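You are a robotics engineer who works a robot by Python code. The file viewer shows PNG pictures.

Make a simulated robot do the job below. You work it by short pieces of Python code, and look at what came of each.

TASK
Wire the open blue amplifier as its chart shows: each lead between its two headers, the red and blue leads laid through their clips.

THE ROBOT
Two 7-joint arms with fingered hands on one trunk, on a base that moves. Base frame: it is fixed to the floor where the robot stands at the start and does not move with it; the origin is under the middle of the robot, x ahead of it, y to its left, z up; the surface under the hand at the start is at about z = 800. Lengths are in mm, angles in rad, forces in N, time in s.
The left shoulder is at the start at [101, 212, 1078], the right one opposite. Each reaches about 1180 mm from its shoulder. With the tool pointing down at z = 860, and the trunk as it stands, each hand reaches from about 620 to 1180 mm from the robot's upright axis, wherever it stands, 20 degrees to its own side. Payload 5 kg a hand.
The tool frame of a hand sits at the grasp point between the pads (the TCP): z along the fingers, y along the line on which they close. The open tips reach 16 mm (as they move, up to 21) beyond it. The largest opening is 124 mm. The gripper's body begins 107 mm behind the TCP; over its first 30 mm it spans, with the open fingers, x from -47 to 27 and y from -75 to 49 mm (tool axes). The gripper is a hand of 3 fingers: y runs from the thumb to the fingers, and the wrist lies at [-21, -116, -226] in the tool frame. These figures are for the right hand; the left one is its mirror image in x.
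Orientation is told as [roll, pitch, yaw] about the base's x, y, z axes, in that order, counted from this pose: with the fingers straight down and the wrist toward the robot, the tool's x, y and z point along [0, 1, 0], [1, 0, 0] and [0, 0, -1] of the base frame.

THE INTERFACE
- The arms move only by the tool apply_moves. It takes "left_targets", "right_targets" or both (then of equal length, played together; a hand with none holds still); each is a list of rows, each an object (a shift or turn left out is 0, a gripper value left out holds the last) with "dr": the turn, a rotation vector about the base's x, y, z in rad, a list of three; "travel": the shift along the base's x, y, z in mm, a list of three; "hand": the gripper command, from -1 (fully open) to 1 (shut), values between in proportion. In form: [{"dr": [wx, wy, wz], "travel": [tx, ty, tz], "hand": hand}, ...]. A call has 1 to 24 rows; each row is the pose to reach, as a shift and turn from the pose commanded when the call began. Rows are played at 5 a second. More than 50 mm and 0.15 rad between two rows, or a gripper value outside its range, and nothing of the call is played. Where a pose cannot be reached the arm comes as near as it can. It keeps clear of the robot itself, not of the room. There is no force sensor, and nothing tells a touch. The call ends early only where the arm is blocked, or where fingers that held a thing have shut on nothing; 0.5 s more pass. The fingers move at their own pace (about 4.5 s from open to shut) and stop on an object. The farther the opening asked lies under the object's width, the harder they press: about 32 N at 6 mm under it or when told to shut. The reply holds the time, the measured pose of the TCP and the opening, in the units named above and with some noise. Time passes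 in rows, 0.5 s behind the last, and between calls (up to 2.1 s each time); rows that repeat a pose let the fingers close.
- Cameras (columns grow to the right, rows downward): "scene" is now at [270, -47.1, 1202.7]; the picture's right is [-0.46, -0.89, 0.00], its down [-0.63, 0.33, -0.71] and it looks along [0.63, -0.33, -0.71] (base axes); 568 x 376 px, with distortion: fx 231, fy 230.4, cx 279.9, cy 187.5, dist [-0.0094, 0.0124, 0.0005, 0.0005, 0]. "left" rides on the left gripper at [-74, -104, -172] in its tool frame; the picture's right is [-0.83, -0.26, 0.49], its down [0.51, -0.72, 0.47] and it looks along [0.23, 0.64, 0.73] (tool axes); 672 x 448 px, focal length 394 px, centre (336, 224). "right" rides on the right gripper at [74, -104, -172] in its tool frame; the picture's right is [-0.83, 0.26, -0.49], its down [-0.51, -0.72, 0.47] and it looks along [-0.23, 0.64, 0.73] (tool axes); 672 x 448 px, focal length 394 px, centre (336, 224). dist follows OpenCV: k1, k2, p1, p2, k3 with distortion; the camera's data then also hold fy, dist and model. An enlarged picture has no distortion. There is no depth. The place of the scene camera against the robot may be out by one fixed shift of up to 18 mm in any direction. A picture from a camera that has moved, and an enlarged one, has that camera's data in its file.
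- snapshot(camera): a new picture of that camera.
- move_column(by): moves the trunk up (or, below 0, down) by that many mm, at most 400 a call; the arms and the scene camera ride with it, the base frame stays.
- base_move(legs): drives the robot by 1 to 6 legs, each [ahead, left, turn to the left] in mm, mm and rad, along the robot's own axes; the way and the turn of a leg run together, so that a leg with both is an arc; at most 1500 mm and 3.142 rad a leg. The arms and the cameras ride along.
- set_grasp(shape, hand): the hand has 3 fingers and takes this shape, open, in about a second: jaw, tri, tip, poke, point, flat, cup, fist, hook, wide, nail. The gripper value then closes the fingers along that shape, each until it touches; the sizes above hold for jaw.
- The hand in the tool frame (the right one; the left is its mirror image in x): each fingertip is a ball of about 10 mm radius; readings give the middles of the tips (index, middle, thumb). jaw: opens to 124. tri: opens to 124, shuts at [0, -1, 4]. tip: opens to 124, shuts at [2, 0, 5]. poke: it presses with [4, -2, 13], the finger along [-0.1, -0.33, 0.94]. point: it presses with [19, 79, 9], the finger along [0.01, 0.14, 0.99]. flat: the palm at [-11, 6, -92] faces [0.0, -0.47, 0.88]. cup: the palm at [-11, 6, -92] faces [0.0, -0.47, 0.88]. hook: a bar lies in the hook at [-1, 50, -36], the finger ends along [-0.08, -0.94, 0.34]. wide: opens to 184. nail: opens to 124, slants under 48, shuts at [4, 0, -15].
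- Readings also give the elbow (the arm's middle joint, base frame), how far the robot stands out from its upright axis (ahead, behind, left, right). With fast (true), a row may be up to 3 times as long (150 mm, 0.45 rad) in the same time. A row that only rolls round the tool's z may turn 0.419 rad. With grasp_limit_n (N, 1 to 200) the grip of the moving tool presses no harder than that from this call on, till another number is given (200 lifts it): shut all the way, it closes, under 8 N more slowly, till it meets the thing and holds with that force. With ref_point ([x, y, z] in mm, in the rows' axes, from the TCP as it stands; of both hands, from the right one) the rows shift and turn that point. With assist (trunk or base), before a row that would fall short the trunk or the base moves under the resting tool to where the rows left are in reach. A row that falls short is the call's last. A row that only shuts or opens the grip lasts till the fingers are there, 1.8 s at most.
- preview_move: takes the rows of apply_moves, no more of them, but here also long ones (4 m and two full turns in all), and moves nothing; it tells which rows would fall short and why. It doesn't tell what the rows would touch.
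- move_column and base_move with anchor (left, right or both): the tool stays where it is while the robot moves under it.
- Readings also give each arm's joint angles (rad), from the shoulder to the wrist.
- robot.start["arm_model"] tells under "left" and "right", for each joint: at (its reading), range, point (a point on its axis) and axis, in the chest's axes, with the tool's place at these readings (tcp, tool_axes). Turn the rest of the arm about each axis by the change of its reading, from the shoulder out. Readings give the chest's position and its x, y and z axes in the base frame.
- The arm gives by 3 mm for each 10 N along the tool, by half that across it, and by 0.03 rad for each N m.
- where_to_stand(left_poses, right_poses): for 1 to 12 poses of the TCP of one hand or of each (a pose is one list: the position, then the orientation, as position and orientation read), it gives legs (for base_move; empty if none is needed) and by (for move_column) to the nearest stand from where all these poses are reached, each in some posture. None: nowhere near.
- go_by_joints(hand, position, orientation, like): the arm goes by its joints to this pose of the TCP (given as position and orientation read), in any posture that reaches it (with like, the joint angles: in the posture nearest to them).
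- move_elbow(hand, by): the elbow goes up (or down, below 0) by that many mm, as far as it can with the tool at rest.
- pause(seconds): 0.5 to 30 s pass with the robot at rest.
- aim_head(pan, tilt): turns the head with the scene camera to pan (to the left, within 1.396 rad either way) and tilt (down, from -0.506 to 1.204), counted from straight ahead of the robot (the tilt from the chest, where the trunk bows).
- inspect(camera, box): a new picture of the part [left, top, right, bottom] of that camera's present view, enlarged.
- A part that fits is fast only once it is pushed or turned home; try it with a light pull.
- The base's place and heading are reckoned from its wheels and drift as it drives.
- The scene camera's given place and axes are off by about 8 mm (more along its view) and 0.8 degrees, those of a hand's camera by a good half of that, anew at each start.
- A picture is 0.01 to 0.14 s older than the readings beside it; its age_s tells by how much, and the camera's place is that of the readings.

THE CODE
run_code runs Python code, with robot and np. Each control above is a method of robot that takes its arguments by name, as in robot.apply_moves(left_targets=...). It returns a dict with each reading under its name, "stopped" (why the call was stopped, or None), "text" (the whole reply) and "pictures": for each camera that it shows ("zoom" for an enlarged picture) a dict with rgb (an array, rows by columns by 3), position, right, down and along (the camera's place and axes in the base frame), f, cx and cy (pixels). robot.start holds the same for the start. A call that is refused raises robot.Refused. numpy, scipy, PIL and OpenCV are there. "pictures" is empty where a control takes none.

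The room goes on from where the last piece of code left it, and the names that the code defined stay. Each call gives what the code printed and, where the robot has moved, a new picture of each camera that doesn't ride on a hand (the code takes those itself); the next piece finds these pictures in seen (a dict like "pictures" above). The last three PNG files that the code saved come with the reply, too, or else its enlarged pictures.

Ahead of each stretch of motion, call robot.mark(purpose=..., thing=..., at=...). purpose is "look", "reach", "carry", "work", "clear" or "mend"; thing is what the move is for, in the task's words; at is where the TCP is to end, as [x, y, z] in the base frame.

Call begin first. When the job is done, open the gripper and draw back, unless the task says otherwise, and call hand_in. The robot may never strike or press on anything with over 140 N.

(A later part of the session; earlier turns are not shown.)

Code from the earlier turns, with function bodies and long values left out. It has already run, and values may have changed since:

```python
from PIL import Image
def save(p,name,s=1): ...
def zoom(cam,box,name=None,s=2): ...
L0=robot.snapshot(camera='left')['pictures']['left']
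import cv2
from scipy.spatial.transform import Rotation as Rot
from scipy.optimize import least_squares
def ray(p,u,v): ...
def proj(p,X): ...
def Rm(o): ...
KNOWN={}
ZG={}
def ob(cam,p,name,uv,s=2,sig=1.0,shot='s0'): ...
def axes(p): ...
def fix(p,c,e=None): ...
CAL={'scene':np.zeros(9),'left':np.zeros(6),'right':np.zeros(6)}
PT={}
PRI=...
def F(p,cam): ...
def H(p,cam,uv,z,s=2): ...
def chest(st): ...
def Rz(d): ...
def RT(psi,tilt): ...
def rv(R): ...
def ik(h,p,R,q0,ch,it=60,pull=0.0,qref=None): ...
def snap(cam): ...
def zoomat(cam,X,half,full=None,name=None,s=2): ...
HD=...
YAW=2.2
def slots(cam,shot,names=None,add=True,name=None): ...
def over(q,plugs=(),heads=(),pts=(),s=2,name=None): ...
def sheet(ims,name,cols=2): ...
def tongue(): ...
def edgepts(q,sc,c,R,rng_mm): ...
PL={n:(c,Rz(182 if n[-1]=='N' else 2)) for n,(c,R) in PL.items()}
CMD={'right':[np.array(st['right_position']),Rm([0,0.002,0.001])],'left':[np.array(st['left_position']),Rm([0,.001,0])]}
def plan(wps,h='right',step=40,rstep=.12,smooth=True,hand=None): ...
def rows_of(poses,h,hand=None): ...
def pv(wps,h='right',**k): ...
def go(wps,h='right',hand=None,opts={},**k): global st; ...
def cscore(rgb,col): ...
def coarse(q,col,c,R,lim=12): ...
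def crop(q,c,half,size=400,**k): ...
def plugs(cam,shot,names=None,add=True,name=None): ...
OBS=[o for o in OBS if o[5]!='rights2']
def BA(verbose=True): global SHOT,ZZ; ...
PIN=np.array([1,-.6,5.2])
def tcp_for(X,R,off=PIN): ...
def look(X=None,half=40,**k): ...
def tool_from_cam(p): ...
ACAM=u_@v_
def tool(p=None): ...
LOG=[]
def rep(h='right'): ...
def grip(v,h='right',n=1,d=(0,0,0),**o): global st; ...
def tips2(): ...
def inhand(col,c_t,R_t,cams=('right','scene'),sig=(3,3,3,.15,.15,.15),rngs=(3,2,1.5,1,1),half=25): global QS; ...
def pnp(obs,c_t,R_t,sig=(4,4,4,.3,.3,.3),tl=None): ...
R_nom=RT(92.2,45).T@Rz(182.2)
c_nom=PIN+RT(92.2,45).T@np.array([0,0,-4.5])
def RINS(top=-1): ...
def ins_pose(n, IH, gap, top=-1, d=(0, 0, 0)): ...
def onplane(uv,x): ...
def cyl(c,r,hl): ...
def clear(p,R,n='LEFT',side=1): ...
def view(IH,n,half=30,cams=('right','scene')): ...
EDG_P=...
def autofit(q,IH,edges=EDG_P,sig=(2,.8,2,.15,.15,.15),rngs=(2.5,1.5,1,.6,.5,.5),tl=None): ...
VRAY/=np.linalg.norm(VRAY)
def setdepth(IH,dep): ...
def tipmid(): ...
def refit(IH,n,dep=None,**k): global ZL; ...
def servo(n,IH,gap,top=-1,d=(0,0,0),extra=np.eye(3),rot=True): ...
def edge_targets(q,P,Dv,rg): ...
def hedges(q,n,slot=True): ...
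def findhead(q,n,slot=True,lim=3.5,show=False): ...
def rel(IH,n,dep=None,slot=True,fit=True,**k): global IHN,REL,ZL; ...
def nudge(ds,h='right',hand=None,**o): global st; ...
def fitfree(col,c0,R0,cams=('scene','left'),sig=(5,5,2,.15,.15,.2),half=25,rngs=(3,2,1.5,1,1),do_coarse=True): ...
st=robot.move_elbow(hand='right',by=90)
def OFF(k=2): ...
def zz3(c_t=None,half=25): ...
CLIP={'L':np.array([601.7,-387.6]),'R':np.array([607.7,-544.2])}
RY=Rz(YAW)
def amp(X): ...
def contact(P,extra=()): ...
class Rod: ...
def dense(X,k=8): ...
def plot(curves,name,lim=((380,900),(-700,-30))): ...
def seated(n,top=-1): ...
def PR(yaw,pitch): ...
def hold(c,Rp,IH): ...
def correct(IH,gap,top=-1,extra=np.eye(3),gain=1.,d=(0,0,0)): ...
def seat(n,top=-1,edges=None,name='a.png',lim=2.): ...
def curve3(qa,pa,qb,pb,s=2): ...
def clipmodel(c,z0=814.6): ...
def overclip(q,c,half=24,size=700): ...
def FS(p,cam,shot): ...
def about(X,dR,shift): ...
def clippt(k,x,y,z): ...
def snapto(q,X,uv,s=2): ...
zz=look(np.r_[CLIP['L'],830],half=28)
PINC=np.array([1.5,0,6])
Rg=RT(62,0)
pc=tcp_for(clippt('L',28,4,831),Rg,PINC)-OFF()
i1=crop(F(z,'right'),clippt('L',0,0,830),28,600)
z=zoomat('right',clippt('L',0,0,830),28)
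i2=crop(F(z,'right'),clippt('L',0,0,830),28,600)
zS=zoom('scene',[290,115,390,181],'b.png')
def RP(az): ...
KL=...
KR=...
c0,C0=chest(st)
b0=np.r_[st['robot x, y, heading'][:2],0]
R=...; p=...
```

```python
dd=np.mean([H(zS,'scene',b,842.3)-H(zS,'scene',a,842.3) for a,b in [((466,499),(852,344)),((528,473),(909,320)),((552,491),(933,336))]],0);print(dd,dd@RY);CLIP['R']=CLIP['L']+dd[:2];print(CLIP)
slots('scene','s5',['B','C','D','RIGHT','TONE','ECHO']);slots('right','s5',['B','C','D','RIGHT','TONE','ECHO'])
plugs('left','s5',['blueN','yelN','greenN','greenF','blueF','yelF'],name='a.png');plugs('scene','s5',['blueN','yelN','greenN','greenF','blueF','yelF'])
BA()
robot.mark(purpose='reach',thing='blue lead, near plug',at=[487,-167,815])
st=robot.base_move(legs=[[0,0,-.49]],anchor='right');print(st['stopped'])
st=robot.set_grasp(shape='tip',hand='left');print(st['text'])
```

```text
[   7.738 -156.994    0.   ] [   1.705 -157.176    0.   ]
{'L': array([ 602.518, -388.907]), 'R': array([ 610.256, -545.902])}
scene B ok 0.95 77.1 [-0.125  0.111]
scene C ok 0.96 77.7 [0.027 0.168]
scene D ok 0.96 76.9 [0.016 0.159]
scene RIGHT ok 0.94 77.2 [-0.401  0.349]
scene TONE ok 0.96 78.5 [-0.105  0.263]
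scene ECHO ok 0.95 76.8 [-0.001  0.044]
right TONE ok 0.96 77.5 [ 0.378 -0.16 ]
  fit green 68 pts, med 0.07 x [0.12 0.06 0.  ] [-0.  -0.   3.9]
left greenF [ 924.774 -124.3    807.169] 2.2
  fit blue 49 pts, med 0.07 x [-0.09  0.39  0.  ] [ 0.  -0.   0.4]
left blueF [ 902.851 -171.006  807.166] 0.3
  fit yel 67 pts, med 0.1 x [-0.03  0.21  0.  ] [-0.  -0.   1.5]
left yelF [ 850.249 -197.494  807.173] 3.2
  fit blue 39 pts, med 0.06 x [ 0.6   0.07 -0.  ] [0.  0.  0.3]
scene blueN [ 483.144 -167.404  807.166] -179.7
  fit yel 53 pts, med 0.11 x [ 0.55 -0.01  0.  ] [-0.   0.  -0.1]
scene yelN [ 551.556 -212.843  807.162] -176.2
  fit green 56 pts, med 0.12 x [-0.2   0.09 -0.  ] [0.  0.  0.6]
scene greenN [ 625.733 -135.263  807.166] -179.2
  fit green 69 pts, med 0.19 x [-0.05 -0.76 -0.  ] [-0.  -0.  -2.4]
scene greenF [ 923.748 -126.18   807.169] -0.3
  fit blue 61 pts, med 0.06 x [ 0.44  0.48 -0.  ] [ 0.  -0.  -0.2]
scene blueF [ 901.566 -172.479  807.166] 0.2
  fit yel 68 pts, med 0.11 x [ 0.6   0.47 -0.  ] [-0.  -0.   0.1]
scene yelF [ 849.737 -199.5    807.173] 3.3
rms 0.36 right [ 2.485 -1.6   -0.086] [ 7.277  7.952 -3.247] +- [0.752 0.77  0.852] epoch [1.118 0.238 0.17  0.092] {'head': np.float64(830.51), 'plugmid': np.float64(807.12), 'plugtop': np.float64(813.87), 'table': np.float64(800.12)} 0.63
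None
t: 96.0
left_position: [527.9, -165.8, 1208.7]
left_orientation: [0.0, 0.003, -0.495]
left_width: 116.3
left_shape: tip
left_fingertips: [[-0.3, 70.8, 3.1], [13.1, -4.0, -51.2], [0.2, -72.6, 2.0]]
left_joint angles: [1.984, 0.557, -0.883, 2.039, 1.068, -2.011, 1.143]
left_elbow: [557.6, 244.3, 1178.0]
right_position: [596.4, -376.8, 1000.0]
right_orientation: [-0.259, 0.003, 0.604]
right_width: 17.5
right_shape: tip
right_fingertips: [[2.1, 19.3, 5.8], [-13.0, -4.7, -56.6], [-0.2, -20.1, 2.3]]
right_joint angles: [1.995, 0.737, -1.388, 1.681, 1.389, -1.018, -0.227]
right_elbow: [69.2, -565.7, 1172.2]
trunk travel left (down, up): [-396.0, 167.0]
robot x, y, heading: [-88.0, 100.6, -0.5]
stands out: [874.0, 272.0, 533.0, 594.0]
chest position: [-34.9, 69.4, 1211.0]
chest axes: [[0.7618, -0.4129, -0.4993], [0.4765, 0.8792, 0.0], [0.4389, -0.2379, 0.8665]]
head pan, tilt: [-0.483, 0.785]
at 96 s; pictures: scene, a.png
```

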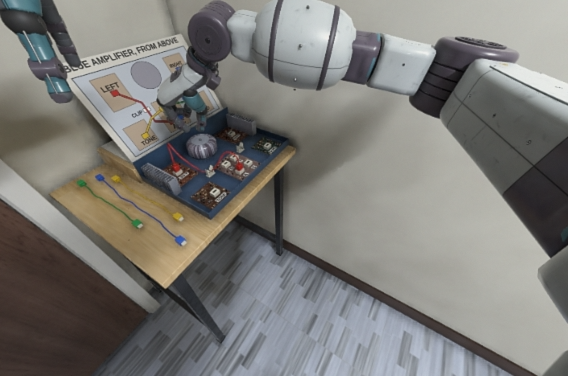

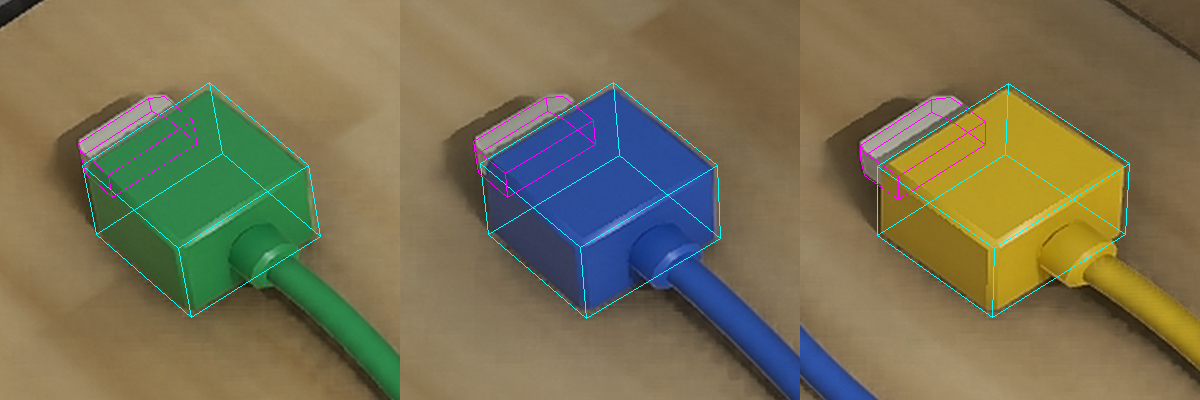

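```python
def BA(verbose=True):
    global SHOT,ZZ,EP
    names=sorted({o[2] for o in OBS});zn=sorted({ZG[n] for n in names if n in ZG});shots=sorted({o[5] for o in OBS})
    for n in names:
        if n not in PT: PT[n]=KNOWN[n][0]
    N=len(names);M=len(shots);k0=21+3*N+6*M
    x0=np.concatenate([CAL['scene'],CAL['left'],CAL['right']]+[PT[n] for n in names]+[np.zeros(6*M+8)]+[[np.mean([PT[n][2] for n in names if ZG.get(n)==g])] for g in zn])
    ci=np.array([('scene','left','right').index(o[0]) for o in OBS]);pi=np.array([names.index(o[2]) for o in OBS]);si=np.array([shots.index(o[5]) for o in OBS])
    sn=np.array([int(o[5].split('s')[-1]) for o in OBS]);epi=(sn>0)*1+(sn>5)
    POS=np.array([o[1]['position'] for o in OBS]);AX=np.array([axes(o[1]) for o in OBS]);ff=np.array([o[1]['f']/o[4] for o in OBS])
    XY=np.array([(lambda d:d[:2]/d[2])(axes(o[1]).T@ray(o[1],*o[3])[1]) for o in OBS]);own=np.array([o[2].startswith('own') for o in OBS]);kn=np.array([o[2] in KNOWN for o in OBS])
    def f(x):
        C=np.array([x[:6],x[9:15],x[15:21]]);P=x[21:21+3*N].reshape(N,3);E=x[21+3*N:k0].reshape(M,6);ep=x[k0:k0+8].reshape(2,4);Z=dict(zip(zn,x[k0+8:]))
        X=P[pi].copy()
        for e in (0,1): m=(epi==e)&~kn;X[m]=X[m]@Rz(ep[e,3]).T+ep[e,:3]
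        Eo=E[si]*(~own)[:,None];sh=np.where((epi==2)[:,None],Rz(HEAD)@x[6:9],x[6:9])
        d=X-POS-(ci==0)[:,None]*sh-Eo[:,:3];piv=(ci>0)[:,None]*AX[:,:,2]*205
        d=Rot.from_rotvec(-Eo[:,3:]).apply(d-piv)+piv
        d=Rot.from_rotvec(-C[ci,3:]).apply(np.einsum('nij,ni->nj',AX,d)-C[ci,:3])
        r=[((d[:,:2]/d[:,2:]-XY)*ff[:,None]).ravel(),x[:9]/PRI['scene'],x[9:15]/PRI['left'],x[15:21]/PRI['right'],(E/[.5,.5,.5,.0012,.0012,.0012]).ravel(),(ep/[4,4,.5,.5]).ravel()]
        r.append([(P[i,2]-Z[ZG[n]])/.15 for i,n in enumerate(names) if n in ZG])
        r+=[(P[i]-KNOWN[n][0])/KNOWN[n][1] for i,n in enumerate(names) if n in KNOWN]
        r.append([(Z['plugtop']-Z['table']-13.7)/.2,(Z['plugmid']-Z['table']-7)/.2])
        return np.concatenate(r)
    old=np.array([PT[n] for n in HD])
    s=least_squares(f,x0,x_scale='jac',loss='soft_l1',f_scale=2,max_nfev=40);x=s.x
    CAL.update(scene=x[:9],left=x[9:15],right=x[15:21]);PT.update({n:x[21+3*i:24+3*i] for i,n in enumerate(names)});ZZ=dict(zip(zn,x[k0+8:].round(2)));SHOT=dict(zip(shots,x[21+3*N:k0].reshape(M,6)));EP=x[k0:k0+8]
    new=np.array([PT[n] for n in HD]);a=old-old.mean(0);b=new-new.mean(0);ang=np.degrees(np.cross(a,b)[:,2].sum()/(a*b).sum())
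    global YAW,RY;YAW+=ang;RY=Rz(YAW)
    for k in CLIP: CLIP[k]=(new.mean(0)+Rz(ang)@(np.r_[CLIP[k],830]-old.mean(0)))[:2]
    print('rms',np.sqrt(np.mean(s.fun**2)).round(2),{c:np.r_[CAL[c][:3],CAL[c][3:6]*1000].round(1) for c in ('left','right')},'epoch',EP,ZZ,'yaw',YAW,'moved',new.mean(0)-old.mean(0))
    for i,o in enumerate(OBS):
        if np.abs(s.fun[2*i:2*i+2]).max()>2.5: print('  out',o[5],o[2],s.fun[2*i:2*i+2])
HEAD=-28.4
def F(p,cam):
    c=CAL[cam].copy()
    if cam=='scene': c[6:9]=Rz(HEAD)@c[6:9]
    return fix(p,c)
FREE=['B','C','D','RIGHT','TONE','ECHO'];LY=['blueN','yelN','greenN','greenF','blueF','yelF']
for n in LY: PL[n]=(PL[n][0],Rz(182.2 if n[-1]=='N' else 2.2))
for cam in ('scene','right','left'): slots(cam,'s6',FREE)
plugs('scene','s6',LY,name='a.png')
save(snap('left'),'b.png',1.3)
```

```text
scene B ok 0.96 77.6 [0.662 1.379]
scene C ok 0.96 77.4 [0.738 1.622]
scene D -- 0.77 80.9 [0.727 1.075]
scene RIGHT ok 0.94 79.5 [-0.126  0.797]
scene TONE ok 0.96 79.1 [1.766 1.544]
scene ECHO ok 0.95 78.1 [0.098 1.654]
right B -- 0.44 89.6 [9.919 2.091]
right TONE ok 0.96 77.8 [-1.918 -2.179]
left B -- 0.68 90.9 [-1.362 -2.217]
left C ok 0.96 77.7 [-2.239 -1.639]
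left D ok 0.96 77.7 [-2.173 -2.29 ]
left RIGHT -- 0.29 79.0 [-4.468  2.408]
left TONE ok 0.96 76.8 [-1.331 -1.575]
code14:31: RuntimeWarning: divide by zero encountered in divide
  w=np.clip((lo+.6*(hi-lo)-sub)/(.3*(hi-lo)),0,1);w[:14]=0;w[-14:]=0;w[:,:11]=0;w[:,-11:]=0
code14:31: RuntimeWarning: invalid value encountered in divide
  w=np.clip((lo+.6*(hi-lo)-sub)/(.3*(hi-lo)),0,1);w[:14]=0;w[-14:]=0;w[:,:11]=0;w[:,-11:]=0
left ECHO -- 0.27 nan [nan nan]
  fit blue 57 pts, med 0.26 x [ 0.5   0.53 -0.  ] [ 0.   0.  -4.4]
scene blueN [ 486.173 -166.263  807.124] 177.8
  fit yel 55 pts, med 0.06 x [ 0.67 -0.4  -0.  ] [0.  0.  0.9]
scene yelN [ 553.926 -211.776  807.128] -176.9
  fit green 58 pts, med 0.15 x [-0.19  0.38 -0.  ] [ 0.   0.  -1.4]
scene greenN [ 628.613 -134.41   807.124] -179.2
  fit green 69 pts, med 0.14 x [ 0.16 -0.32 -0.  ] [-0.  -0.  -2.6]
scene greenF [ 926.895 -126.974  807.129] -0.4
  fit blue 70 pts, med 0.19 x [ 0.37  0.07 -0.  ] [-0.  -0.  -5.8]
scene blueF [ 904.848 -173.742  807.117] -3.6
  fit yel 68 pts, med 0.22 x [ 0.7  -0.59 -0.  ] [-0.  -0.  -3.4]
scene yelF [ 852.359 -200.396  807.12 ] -1.2
at 100 s; pictures: a.png, b.png
```

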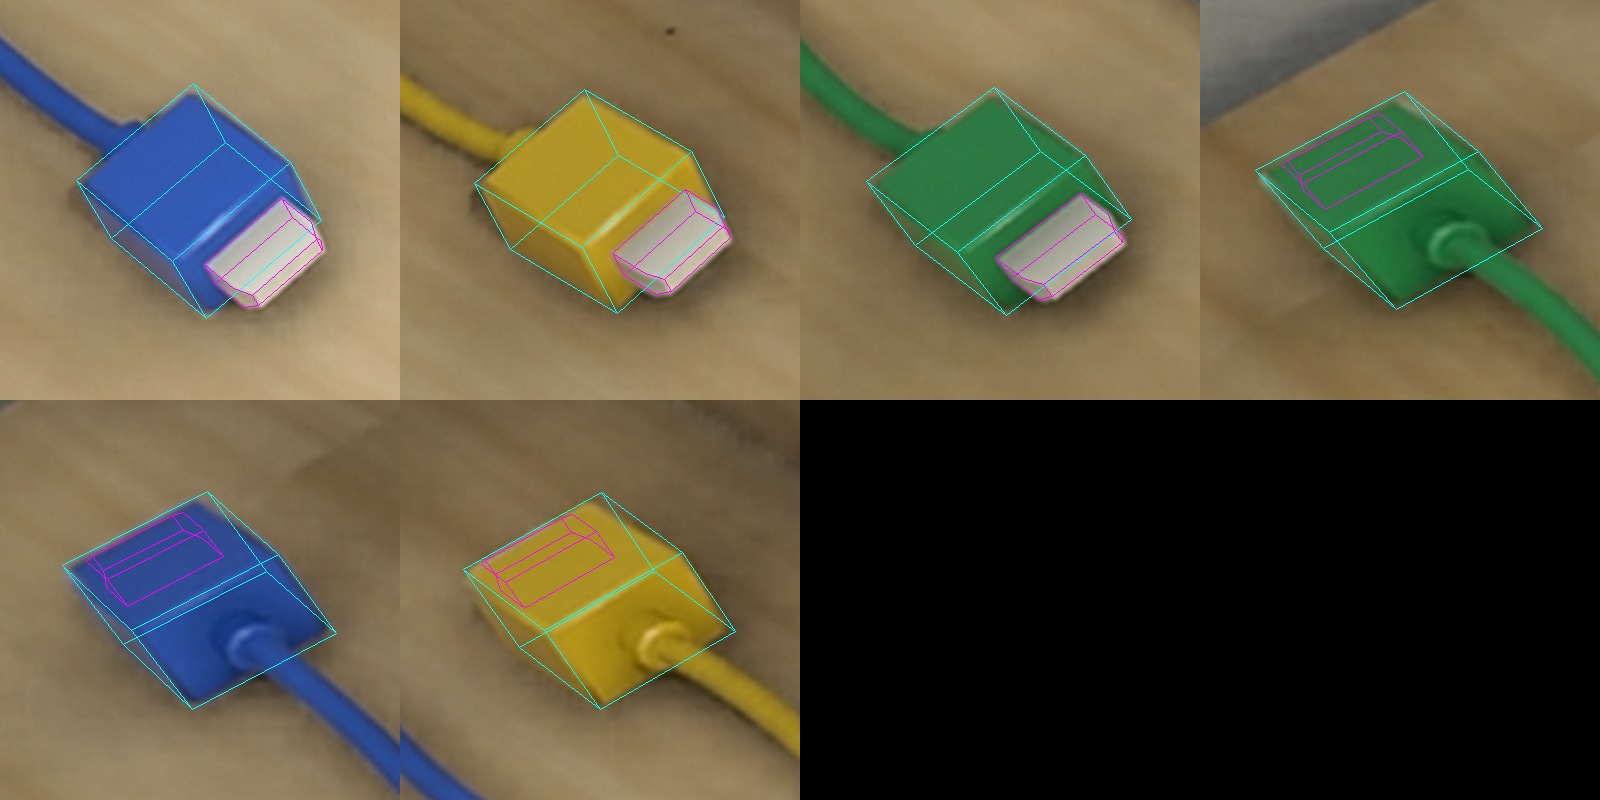

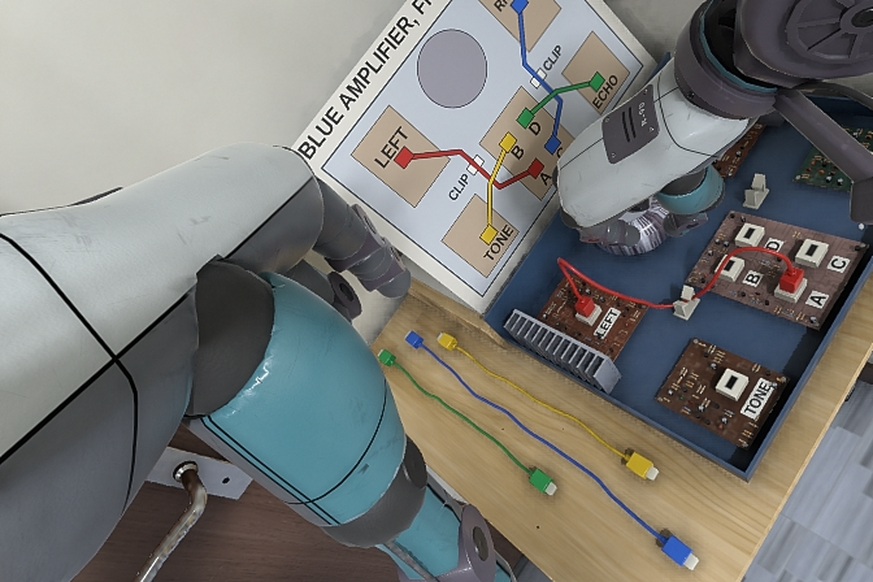

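```python
plugs('left','s6',LY)
BA();print({n:PT[n].round(1) for n in list(HD)+LY},CLIP)
ACAMS={'right':ACAM};a_=axes(L0).T@Rm([0,0,0.0005]);u_,s_,v_=np.linalg.svd(a_);Mx=np.diag([-1.,1,1]);print(np.degrees(rv((u_@v_)@(Mx@ACAM@Mx).T)))
print('rot offset right',np.degrees(np.mean([rv(l[3].T@l[1]) for l in LOG],0)),'pos offset',np.mean([l[3].T@(l[0]-l[2]) for l in LOG],0),np.std([l[3].T@(l[0]-l[2]) for l in LOG],0))
ACAMS['right']=ACAM@Rot.from_rotvec(np.mean([rv(l[3].T@l[1]) for l in LOG],0)).as_matrix();ACAMS['left']=Mx@ACAMS['right']@Mx
COFF={'right':np.array([74,-104,-172.])-np.mean([l[3].T@(l[0]-l[2]) for l in LOG],0)};COFF['left']=Mx@COFF['right']
def tool(h='right'):
    p=snap(h);R=Rot.from_matrix(axes(p)@ACAMS[h]).as_matrix();return p['position']-R@COFF[h],R
LG={'left':[],'right':[]}
def rep(h='right'):
    p,R=tool(h);e=(np.array(st[h+'_position'])+p)/2-CMD[h][0];LG[h].append(e)
    print(h,'t',st['t'],'pos',st[h+'_position'],'err',e.round(1),np.degrees(rv(R@CMD[h][1].T)).round(1),'w',st[h+'_width'],'tips',st[h+'_fingertips'][::2],'\n  q',st[h+'_joint angles'],'elb',st[h+'_elbow'])
def OFF(h='right',k=2): return np.mean(LG[h][-k:],0)
def tips2(h='right'):
    p,R=tool(h);return p+np.array(st[h+'_fingertips'])[::2]@R.T
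for h in ('left','right'):
    p,R=tool(h);CMD[h]=[(p+np.array(st[h+'_position']))/2,R];rep(h)
PINL=Mx@PIN;Rg=RT(YAW-90,-45);pg=tcp_for(PT['blueN']+[.5,0,5],Rg,PINL)
W=[((520,-160,960),RT(-80,-35),36),(pg-Rg[:,2]*30+[0,0,8],Rg,25)];pv(W+[(pg,Rg),(pg+[0,0,100],Rg),((510,-170,1210),RT(-88,45))],'left')
```

```text
fit blue 55 pts, med 0.02 x [ 0.49 -0.07  0.  ] [0.  0.  1.1]
left blueN [ 483.013 -169.552  807.124] 178.9
  fit yel 56 pts, med 0.06 x [ 0.58 -0.01 -0.  ] [ 0.  -0.  -0.9]
left yelN [ 551.034 -215.283  807.128] -177.7
  fit green 57 pts, med 0.07 x [ 0.03 -0.12 -0.  ] [-0. -0.  1.]
left greenN [ 625.213 -137.845  807.124] -178.2
  fit green 68 pts, med 0.05 x [-0.14  0.21 -0.  ] [ 0.  -0.   2.1]
left greenF [ 924.409 -130.543  807.129] 1.7
  fit blue 69 pts, med 0.07 x [-0.02 -0.11  0.  ] [-0.  -0.   2.5]
left blueF [ 902.444 -177.317  807.117] -1.1
  fit yel 69 pts, med 0.09 x [0.41 0.21 0.  ] [ 0.  -0.   2.4]
left yelF [ 849.819 -203.889  807.12 ] 1.2
rms 0.4 {'left': array([-2.3, -1.7, -5.5, -4.9,  3.6,  5.8]), 'right': array([ 2.7, -1.8,  0.6,  6.5,  7.3, -2.1])} epoch [ 1.298  0.889  0.01   0.292 -1.693 -2.309  0.054  0.452] {'head': np.float64(830.65), 'plugmid': np.float64(807.5), 'plugtop': np.float64(814.25), 'table': np.float64(800.49)} yaw 1.7272419846883476 moved [-2.107 -1.809  0.132]
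{'A': array([ 523.2, -450.3,  830.6]), 'B': array([ 583.2, -447.9,  830.6]), 'C': array([ 524.8, -494.3,  830.6]), 'D': array([ 584.9, -492.1,  830.6]), 'TONE': array([ 518.7, -332.1,  830.6]), 'RIGHT': array([ 698.9, -600.8,  830.6]), 'ECHO': array([ 529.1, -612.3,  830.6]), 'LEFT': array([ 689.1, -330.6,  830.7]), 'blueN': array([ 483.6, -169.3,  807.5]), 'yelN': array([ 551.4, -215. ,  807.5]), 'greenN': array([ 625.7, -137.9,  807.5]), 'greenF': array([ 924. , -131.3,  807.5]), 'blueF': array([ 901.9, -177.8,  807.5]), 'yelF': array([ 849.4, -204.1,  807.5])} {'L': array([ 601.065, -390.875]), 'R': array([ 607.507, -547.928])}
[-0.094 -0.064 -0.062]
rot offset right [ 0.026 -0.051  0.083] pos offset [-0.065 -0.238  0.099] [0.74  0.765 0.679]
left t 96.0 pos [527.9, -165.8, 1208.7] err [0. 0. 0.] [0. 0. 0.] w 116.3 tips [[-0.3, 70.8, 3.1], [0.2, -72.6, 2.0]] 
  q [1.984, 0.557, -0.883, 2.039, 1.068, -2.011, 1.143] elb [557.6, 244.3, 1178.0]
right t 96.0 pos [596.4, -376.8, 1000.0] err [0. 0. 0.] [0. 0. 0.] w 17.5 tips [[2.1, 19.3, 5.8], [-0.2, -20.1, 2.3]] 
  q [1.995, 0.737, -1.388, 1.681, 1.389, -1.018, -0.227] elb [69.2, -565.7, 1172.2]
24 every row is in reach
left fingertips at the last pose, as now bent (base frame): [[515.0, -241.0, 1208.0], [479.0, -167.0, 1259.0], [509.0, -97.0, 1209.0]]
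at 104 s; pictures: scene, 460_zoom.png, 461_zoom.png, 462_zoom.png
```

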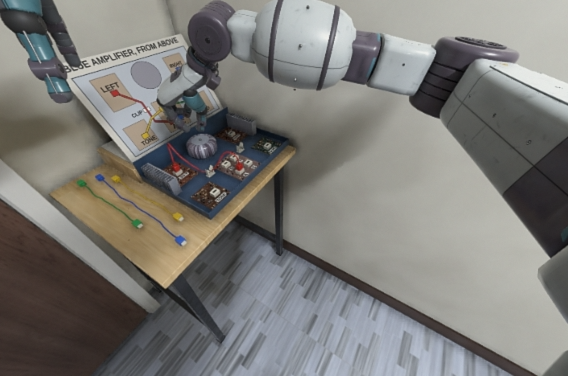

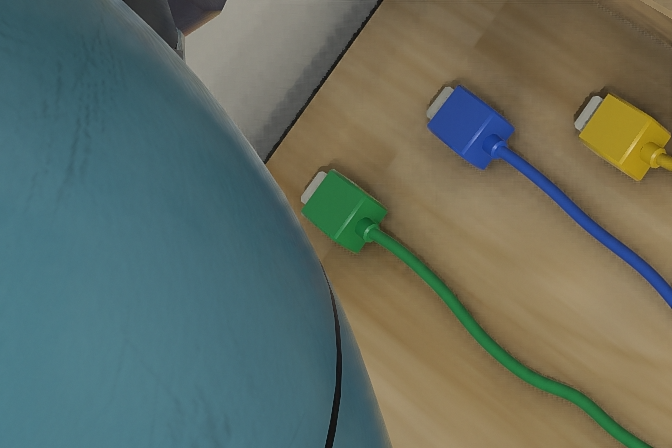

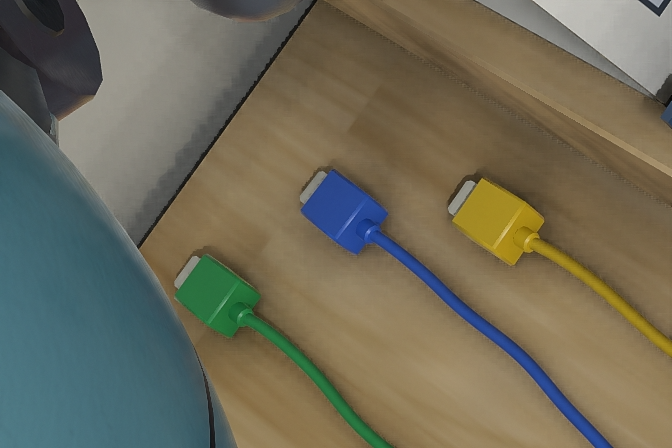

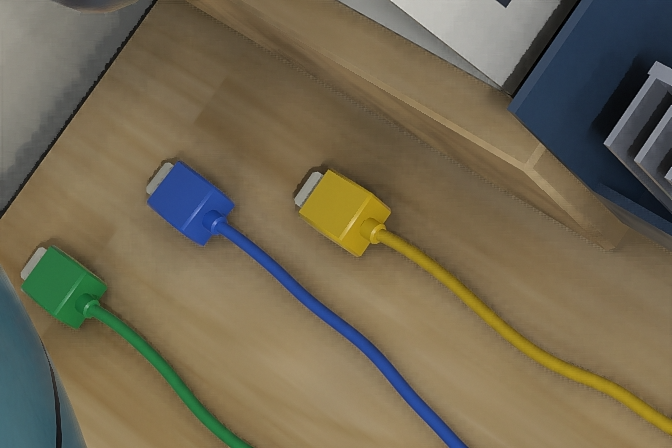

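```python
robot.mark(purpose='reach',thing='blue lead, near plug',at=pg.tolist())
go(W,'left',hand=.36)
cF2,RF2=fitfree('blue',PT['blueN'],Rz(180+YAW),cams=('left','scene'),sig=(5,5,.1,.02,.02,.1))
def look(X=None,half=40,cams=('right','scene'),size=None,**k):
    out=[];ims=[]
    for cam,nm in zip(cams,('a.png','b.png','c.png')):
        z=zoomat(cam,X,half);out.append(z)
        if z is None: continue
        if size: ims.append(crop(F(z,cam),np.asarray(X,float),half,size,**k))
        else: over(F(z,cam),name=nm,**k)
    if ims: sheet(ims,'d.png',3)
    return out
zz=look(PT['blueN']+[10,0,15],55,('left','scene'),600,pts=tips2('left'),plugs=[(PT['blueN'],Rz(180+YAW))])
```

```text
left t 107.6 pos [510.2, -168.5, 843.3] err [ 0.2  0.9 -1.3] [-0.2  0.1 -0.2] w 39.6 tips [[-0.2, 28.9, 5.3], [-0.5, -30.2, 3.3]] 
  q [1.293, 0.63, -0.801, 1.564, 1.836, -1.356, -0.162] elb [470.2, 336.2, 930.6]
coarse [array([ 484.596, -169.919,  807.491]), array([ 486.471, -166.781,  807.491])]
  fit blue 76 pts, med 0.25 x [ 0.41  0.26 -0.15] [ 0.   0.2 -0.8]
[ 485.135 -168.618  807.345] ypr [-179.119    0.172   -0.   ]
at 108 s; pictures: scene, a.png, d.png
```

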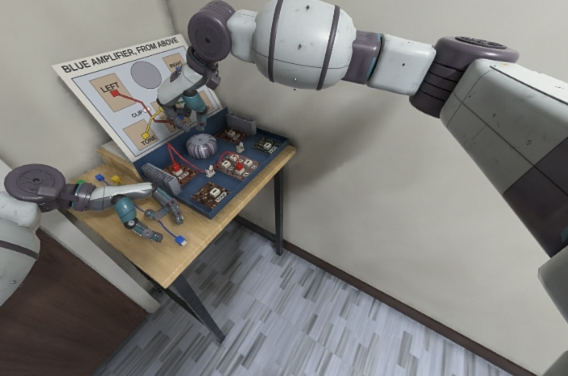

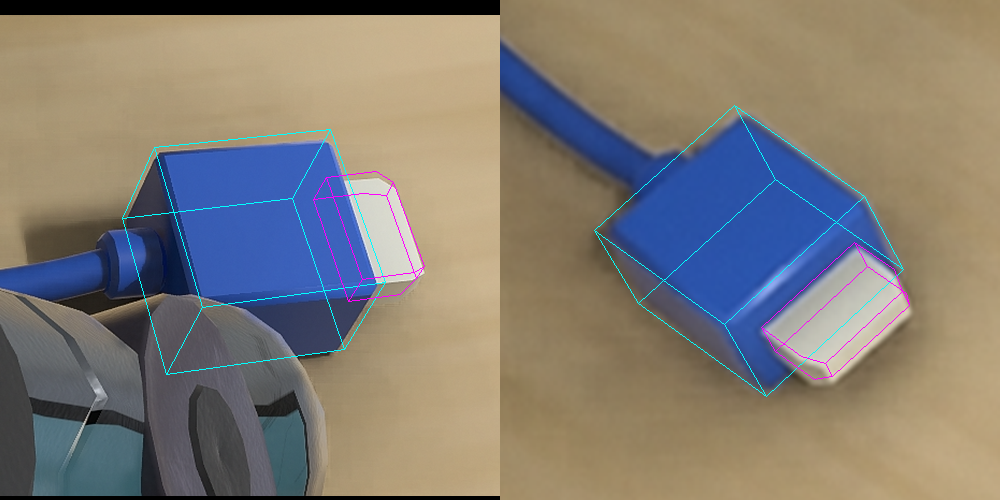

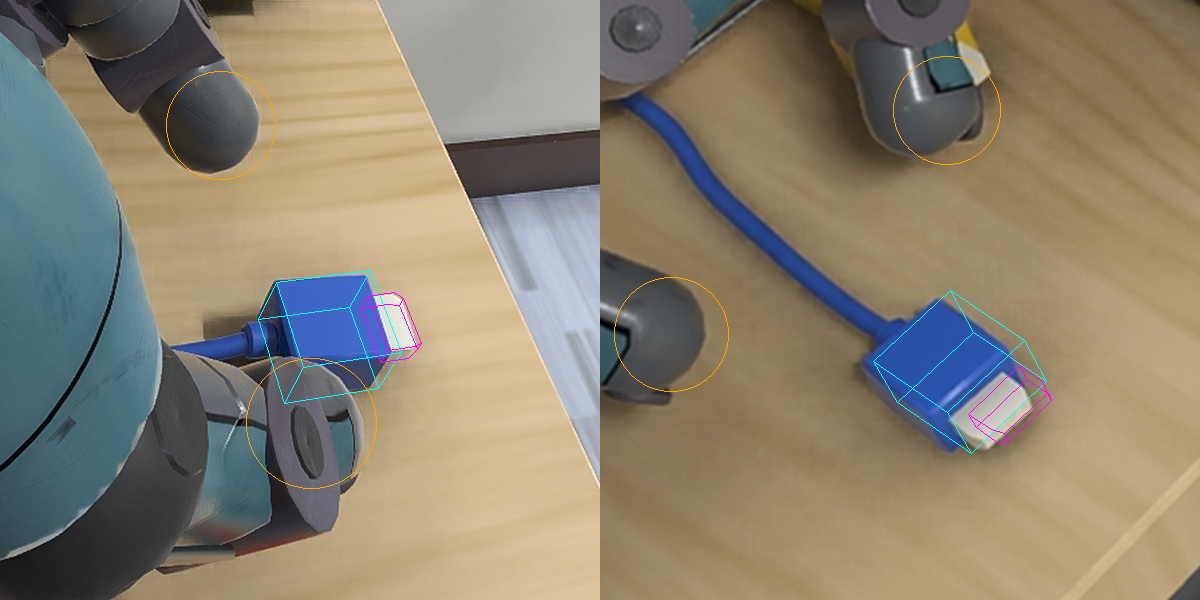

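```python
import warnings;warnings.filterwarnings('ignore')
slots('scene','s7',['B','C','RIGHT','TONE','ECHO']);slots('right','s7',['TONE']);plugs('scene','s7',['blueN']);plugs('left','s7',['blueN'])
def uncrop(z,cam,X,half,size,uv):
    q=F(z,cam);X=np.asarray(X,float);s=size/2/(half*q['f']/((X-q['position'])@q['along']));return proj(q,X)+(np.array(uv)-size/2)/s
X=PT['blueN']+[10,0,15];tl=tips2('left')
ob('scene',zz[1],'li7',uncrop(zz[1],'scene',X,55,600,(322,103)),s=1,sig=2,shot='s7');KNOWN['li7']=(tl[0],1.)
ob('left',zz[0],'own7',uncrop(zz[0],'left',X,55,600,(208,121)),s=1,sig=3,shot='s7');KNOWN['own7']=(tl[0],.8)
for HEAD in (-28.4,0):
    BA();print(HEAD,SHOT['scenes6'],SHOT['scenes7'],PT['blueN'])
Image.new('RGB',(8,8)).save('a.png')
```

```text
scene B ok 0.96 77.4 [2.39  2.288]
scene C ok 0.96 77.3 [2.457 2.272]
scene RIGHT ok 0.94 79.4 [2.657 2.612]
scene TONE ok 0.96 78.9 [2.29  2.171]
scene ECHO ok 0.95 77.9 [2.726 2.136]
right TONE ok 0.96 77.4 [-0.655 -0.468]
  fit blue 54 pts, med 0.26 x [ 0.23  0.01 -0.  ] [ 0.   0.  -1.1]
scene blueN [ 485.53  -167.267  807.491] 177.8
  fit blue 30 pts, med 0.02 x [ 0.14 -0.16 -0.  ] [-0.   0.   0.9]
left blueN [ 484.501 -169.629  807.491] 178.7
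rms 0.42 {'left': array([-1.2, -1.3, -5. , -4.6,  3.2,  5.3]), 'right': array([ 2.5, -1.8,  1. ,  6.2,  7.4, -2.2])} epoch [ 1.594  0.758  0.05   0.293 -1.346 -2.084  0.213  0.428] {'head': np.float64(830.39), 'plugmid': np.float64(807.3), 'plugtop': np.float64(814.07), 'table': np.float64(800.3)} yaw 1.7593368128977256 moved [-0.203  0.076 -0.251]
-28.4 [-0.846 -0.503  0.027 -0.001  0.001 -0.002] [-0.427 -0.379 -0.084 -0.001  0.001 -0.002] [ 483.305 -169.597  807.287]
rms 0.35 {'left': array([-0.6, -1.4, -6.1, -5. ,  1.5,  4.8]), 'right': array([ 2.2, -1.7,  0. ,  6.7,  8.6, -2.6])} epoch [ 1.563  0.847  0.167  0.309 -0.286 -0.739  0.231  0.335] {'head': np.float64(829.92), 'plugmid': np.float64(806.62), 'plugtop': np.float64(813.41), 'table': np.float64(799.64)} yaw 1.830529234236603 moved [-0.184 -0.803 -0.475]
0 [ 0.021 -0.027 -0.001 -0.    -0.     0.   ] [-0.026  0.004  0.001 -0.    -0.    -0.   ] [ 482.528 -169.817  806.583]
at 108 s; pictures: a.png
```

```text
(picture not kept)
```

```python
PINL=np.array([-.3,-.6,4.8])
Rg=RT(YAW-90,-45);pg=tcp_for([483.5,-169.8,812.0],Rg,PINL)-[.2,.5,-.6]
go([(pg,Rg,13)],'left',smooth=False)
p,R=tool('left');print('pinch',CMD['left'][0]+OFF('left',1)+R@PINL)
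zz=look(PT['blueN'],45,('left','scene'),600,pts=tips2('left'),plugs=[(PT['blueN'],Rz(180+YAW))])
```

```text
left t 108.7 pos [487.0, -170.4, 816.8] err [-0.2  0.9  0.6] [-0.   0.1 -0.3] w 39.6 tips [[-0.2, 28.9, 5.3], [-0.5, -30.2, 3.3]] 
  q [1.253, 0.635, -0.826, 1.599, 1.815, -1.306, -0.168] elb [458.3, 340.8, 917.8]
pinch [ 483.12  -169.374  813.198]
at 109 s; pictures: scene, d.png
```

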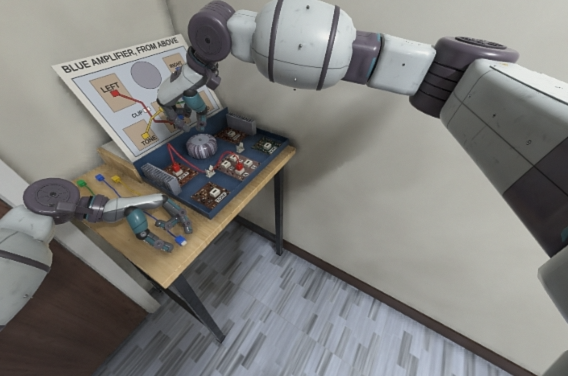

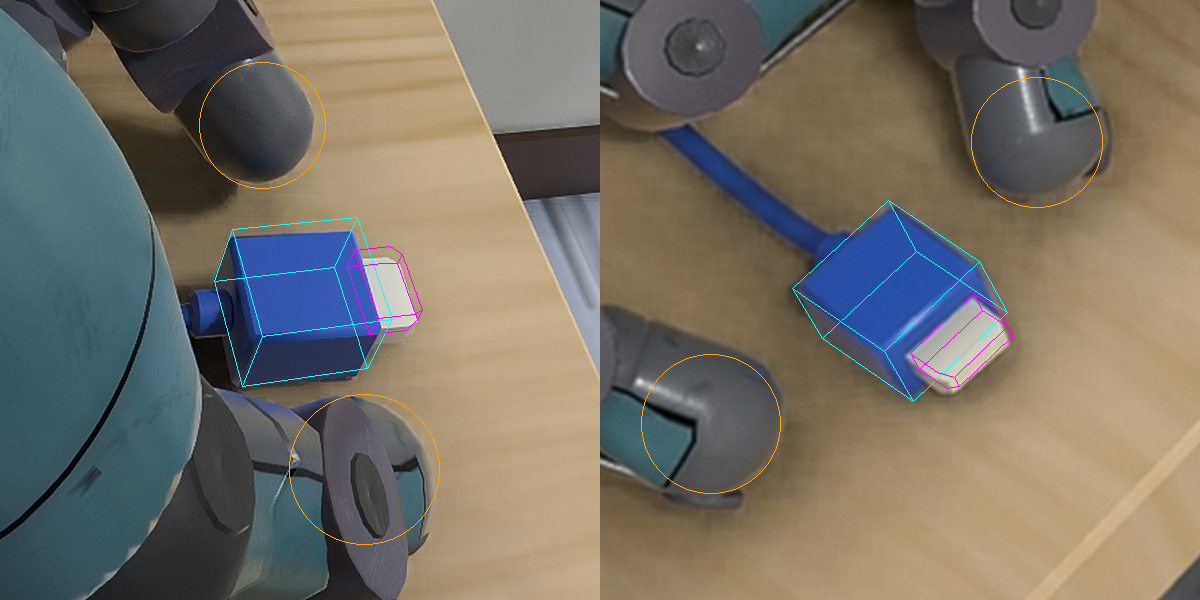

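```python
grip(1,'left',n=6,d=(0,0,-1.6))
robot.mark(purpose='carry',thing='blue lead, lifted so its other plug hangs free',at=[580,-172,1210])
p=CMD['left'][0]
go([(p+[0,0,12],None,7),(p+[3,0,45],None,18)],'left',smooth=False)
My=np.diag([1,-1.,1])
def mir(E): return [(My@a,My@b) for a,b in np.array(E,float)]
NOM={'right':(c_nom,R_nom),'left':(Mx@c_nom,Mx@R_nom@My)};VR={'right':VRAY,'left':Mx@VRAY}
def edg(h,E): return E if h=='right' else mir(E)
def check(h,IH,cams=('scene',),edges=EDG_P,**k):
    p,R=tool(h);z=zoomat(h,p+R@IH[0],25)
    IH=autofit(F(z,h),IH,edges=edg(h,edges),tl=(p,R),**k);print('free depth',IH[0]@VR[h],'tips',np.array(st[h+'_fingertips'])[::2].mean(0)@VR[h])
    global zz;zz=look(p+R@IH[0],26,(h,)+tuple(cams),500,plugs=[(p+R@IH[0],R@IH[1])]);return IH
IHL=check('left',NOM['left'],sig=(2,1,2,.15,.15,.15),rngs=(3,2.5,1.5,1,.6,.5,.5))
```

```text
left t 110.4 pos [487.6, -171.3, 815.4] err [-0.1  0.3  0.9] [-0.   0.1 -0.3] w 12.3 tips [[-2.4, 13.1, 5.1], [-1.3, -18.7, 2.7]] 
  q [1.251, 0.634, -0.827, 1.597, 1.813, -1.306, -0.169] elb [457.3, 338.6, 914.9]
left t 111.8 pos [491.7, -170.9, 860.5] err [1.8 1.2 1.1] [-0.  -0.  -0.1] w 12.4 tips [[-3.7, 13.8, 4.9], [-1.3, -18.7, 2.7]] 
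  q [1.292, 0.644, -0.803, 1.634, 1.829, -1.337, -0.105] elb [462.3, 340.0, 933.6]
autofit med 0.13 in hand [ 4.34 -0.39  9.83] rot [ 5.3 -1.6 -3.2] vs upright [-4.5 91.4 -6.8]
free depth 9.278189521650871 tips 1.093484388700535
at 112 s; pictures: scene, d.png
```

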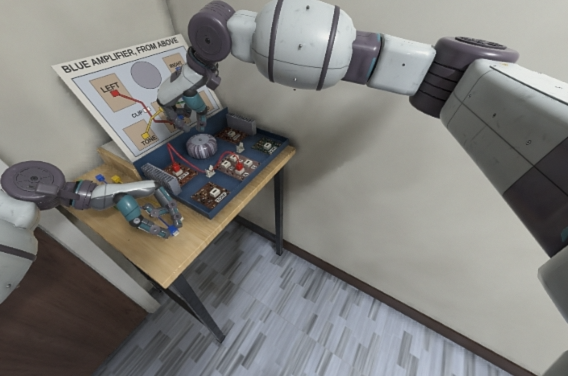

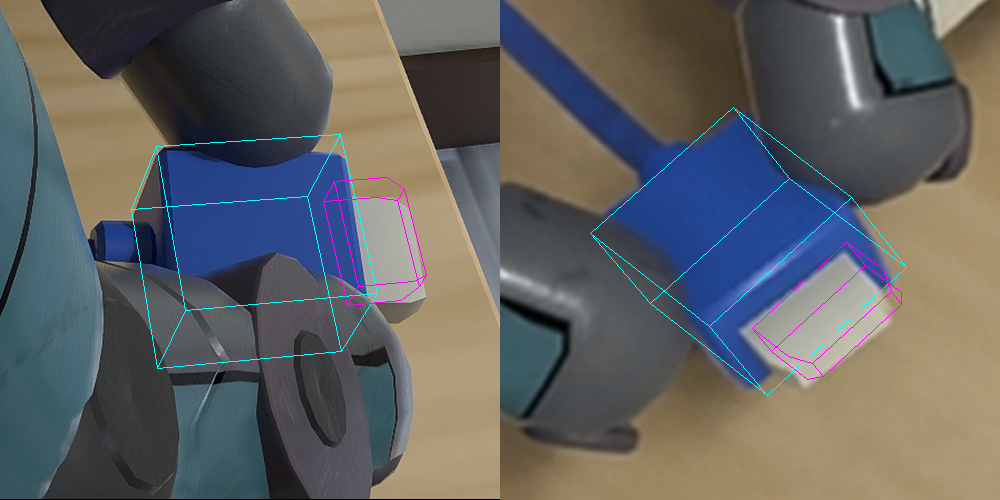

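```python
def shiftfit(q,IH,edges,tl,lim=4):
    p,R=tl;c=p+R@IH[0];Rp=R@IH[1];M=[];Dv=[]
    for a,b in np.array(edges,float):
        n=max(3,int(np.linalg.norm(b-a)))
        for t in (np.arange(n)+.5)/n: M.append(a+t*(b-a));Dv.append((b-a)/np.linalg.norm(b-a))
    uv,nn,px=edge_targets(q,c+np.array(M)@Rp.T,np.array(Dv)@Rp.T,1);lab=cv2.GaussianBlur(q['lab1'],(0,0),.3*px);gx=cv2.Sobel(lab,cv2.CV_32F,1,0)/8;gy=cv2.Sobel(lab,cv2.CV_32F,0,1)/8
    s=np.arange(-lim*px,lim*px,1.);DX,DY=np.meshgrid(s,s);sc=np.zeros(DX.shape)
    for (u,v),(a,b) in zip(uv,nn):
        mx=(u+DX-.5).astype(np.float32);my=(v+DY-.5).astype(np.float32)
        sc+=np.minimum(np.linalg.norm(cv2.remap(gx,mx,my,cv2.INTER_LINEAR)*a+cv2.remap(gy,mx,my,cv2.INTER_LINEAR)*b,axis=2),5)
    k=np.unravel_index(sc.argmax(),sc.shape);o,r_=ray(q,*(proj(q,c)+[DX[k],DY[k]]));return R.T@(o+r_*np.linalg.norm(c-o)-p),IH[1]
def setdepth(IH,dep,h='right'):
    cam=COFF[h]+ACAMS[h].T@CAL[h][:3];d=IH[0]+8*IH[1][:,0]-cam;d/=np.linalg.norm(d)
    return IH[0]+d*(dep-IH[0]@VR[h])/(d@VR[h]),IH[1]
def check(h,IH,dep=None,cams=('scene',),edges=EDG_P,**k):
    p,R=tool(h);q=F(zoomat(h,p+R@IH[0],25),h);E=edg(h,edges)
    IH=autofit(q,shiftfit(q,IH,E,(p,R)),edges=E,tl=(p,R),**k);print('free depth',IH[0]@VR[h],'tips',np.array(st[h+'_fingertips'])[::2].mean(0)@VR[h])
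    if dep is not None: IH=setdepth(IH,dep,h)
    global zz;zz=look(p+R@IH[0],26,(h,)+tuple(cams),500,plugs=[(p+R@IH[0],R@IH[1])]);return IH
IHL=check('left',setdepth(IHL,6,'left'),6.1);Image.open('d.png').save('a.png')
W=[((545,-172,1020),RT(YAW-90,-5),34),((580,-172,1130),RT(YAW-90,35),24),((580,-172,1215),RT(YAW-90,40),18)]
pv(W,'left');go(W,'left')
zS=zoom('scene',[0,20,330,260],'b.png')
```

```text
autofit med 0.03 in hand [ 3.2  -3.44  5.81] rot [-2.5  0.3 -5. ] vs upright [ 1.4 90.9 -8.9]
free depth 4.177982500719895 tips 1.093484388700535
18 every row is in reach
left fingertips at the last pose, as now bent (base frame): [[580.0, -186.0, 1209.0], [544.0, -170.0, 1278.0], [580.0, -153.0, 1213.0]]
left t 115.8 pos [578.9, -172.7, 1217.1] err [ 0.  -0.4  2.1] [ 0.1  0.1 -0. ] w 13.8 tips [[-3.2, 13.3, 4.7], [-2.2, -19.0, 2.6]] 
  q [1.965, 0.667, -0.925, 2.1, 0.993, -1.59, -0.063] elb [556.9, 299.7, 1171.1]
at 116 s; pictures: scene, d.png, a.png, b.png
```

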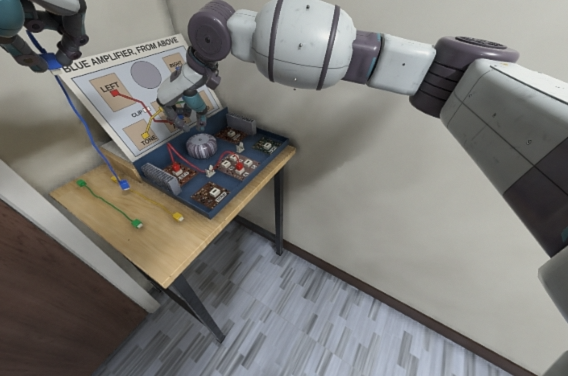

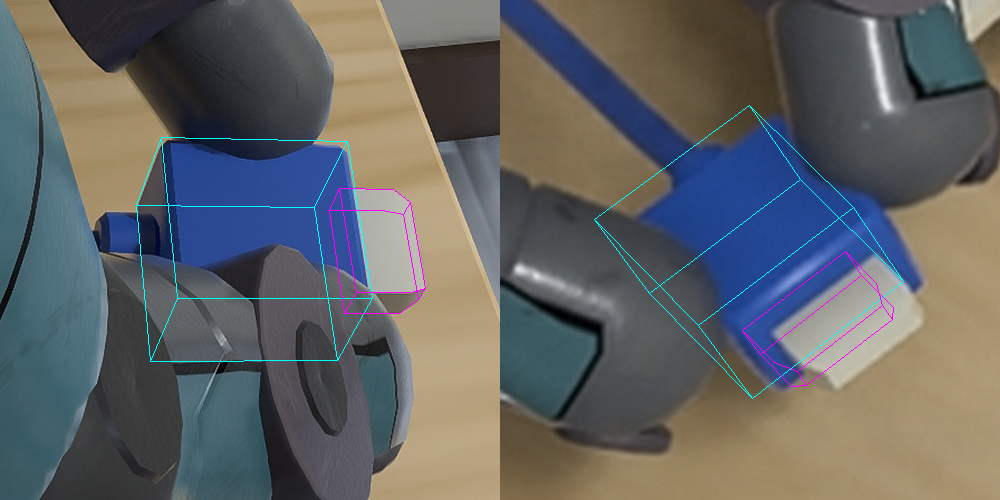

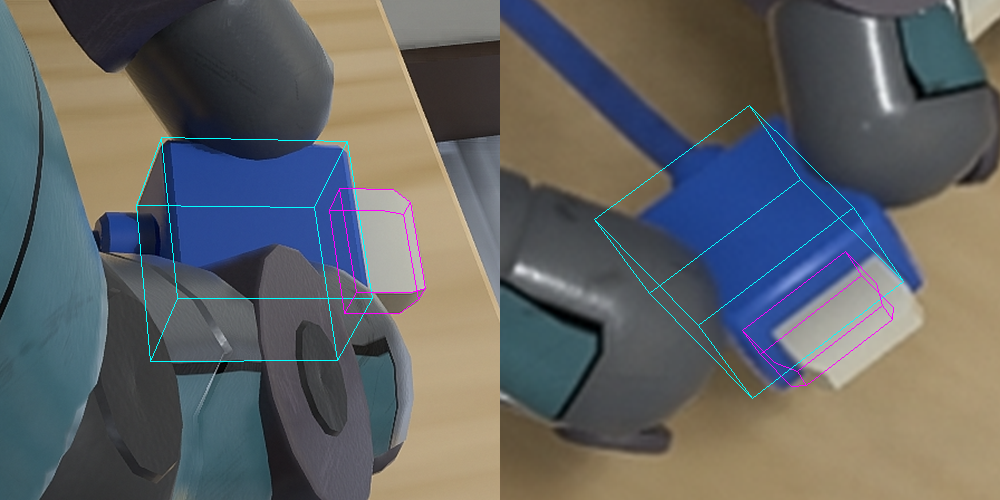

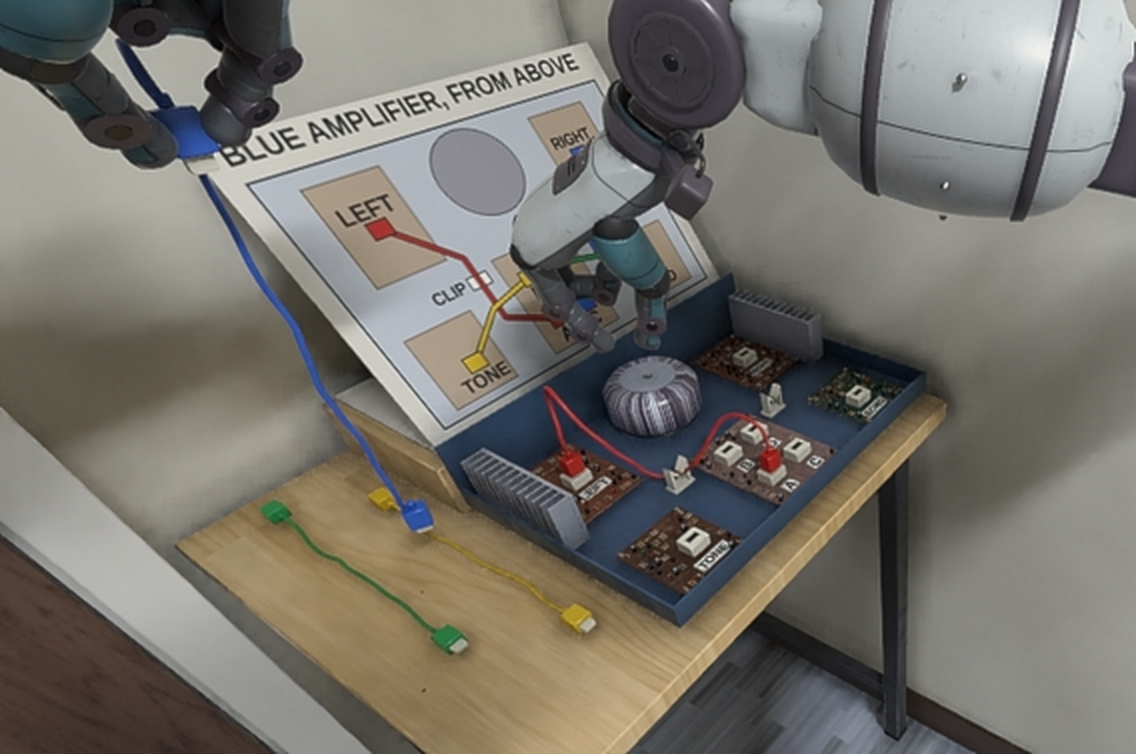

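```python
IHL=check('left',IHL,6.1)
Xh=H(zS,'scene',(416,516),910);print(Xh)
zh1=zoomat('scene',Xh,30,name='a.png');Rr=snap('right');Lr=snap('left');sheet([Image.fromarray(Rr['rgb']),Image.fromarray(Lr['rgb'])],'b.png')
```

```text
autofit med 0.09 in hand [ 3.15 -3.07  6.75] rot [-2.6 -3.   3. ] vs upright [ 5.2  9.2 -0.3]
free depth 5.103618431063577 tips 0.7148131101675917
[ 654.334 -175.799  910.   ]
at 119 s; pictures: d.png, a.png, b.png
```

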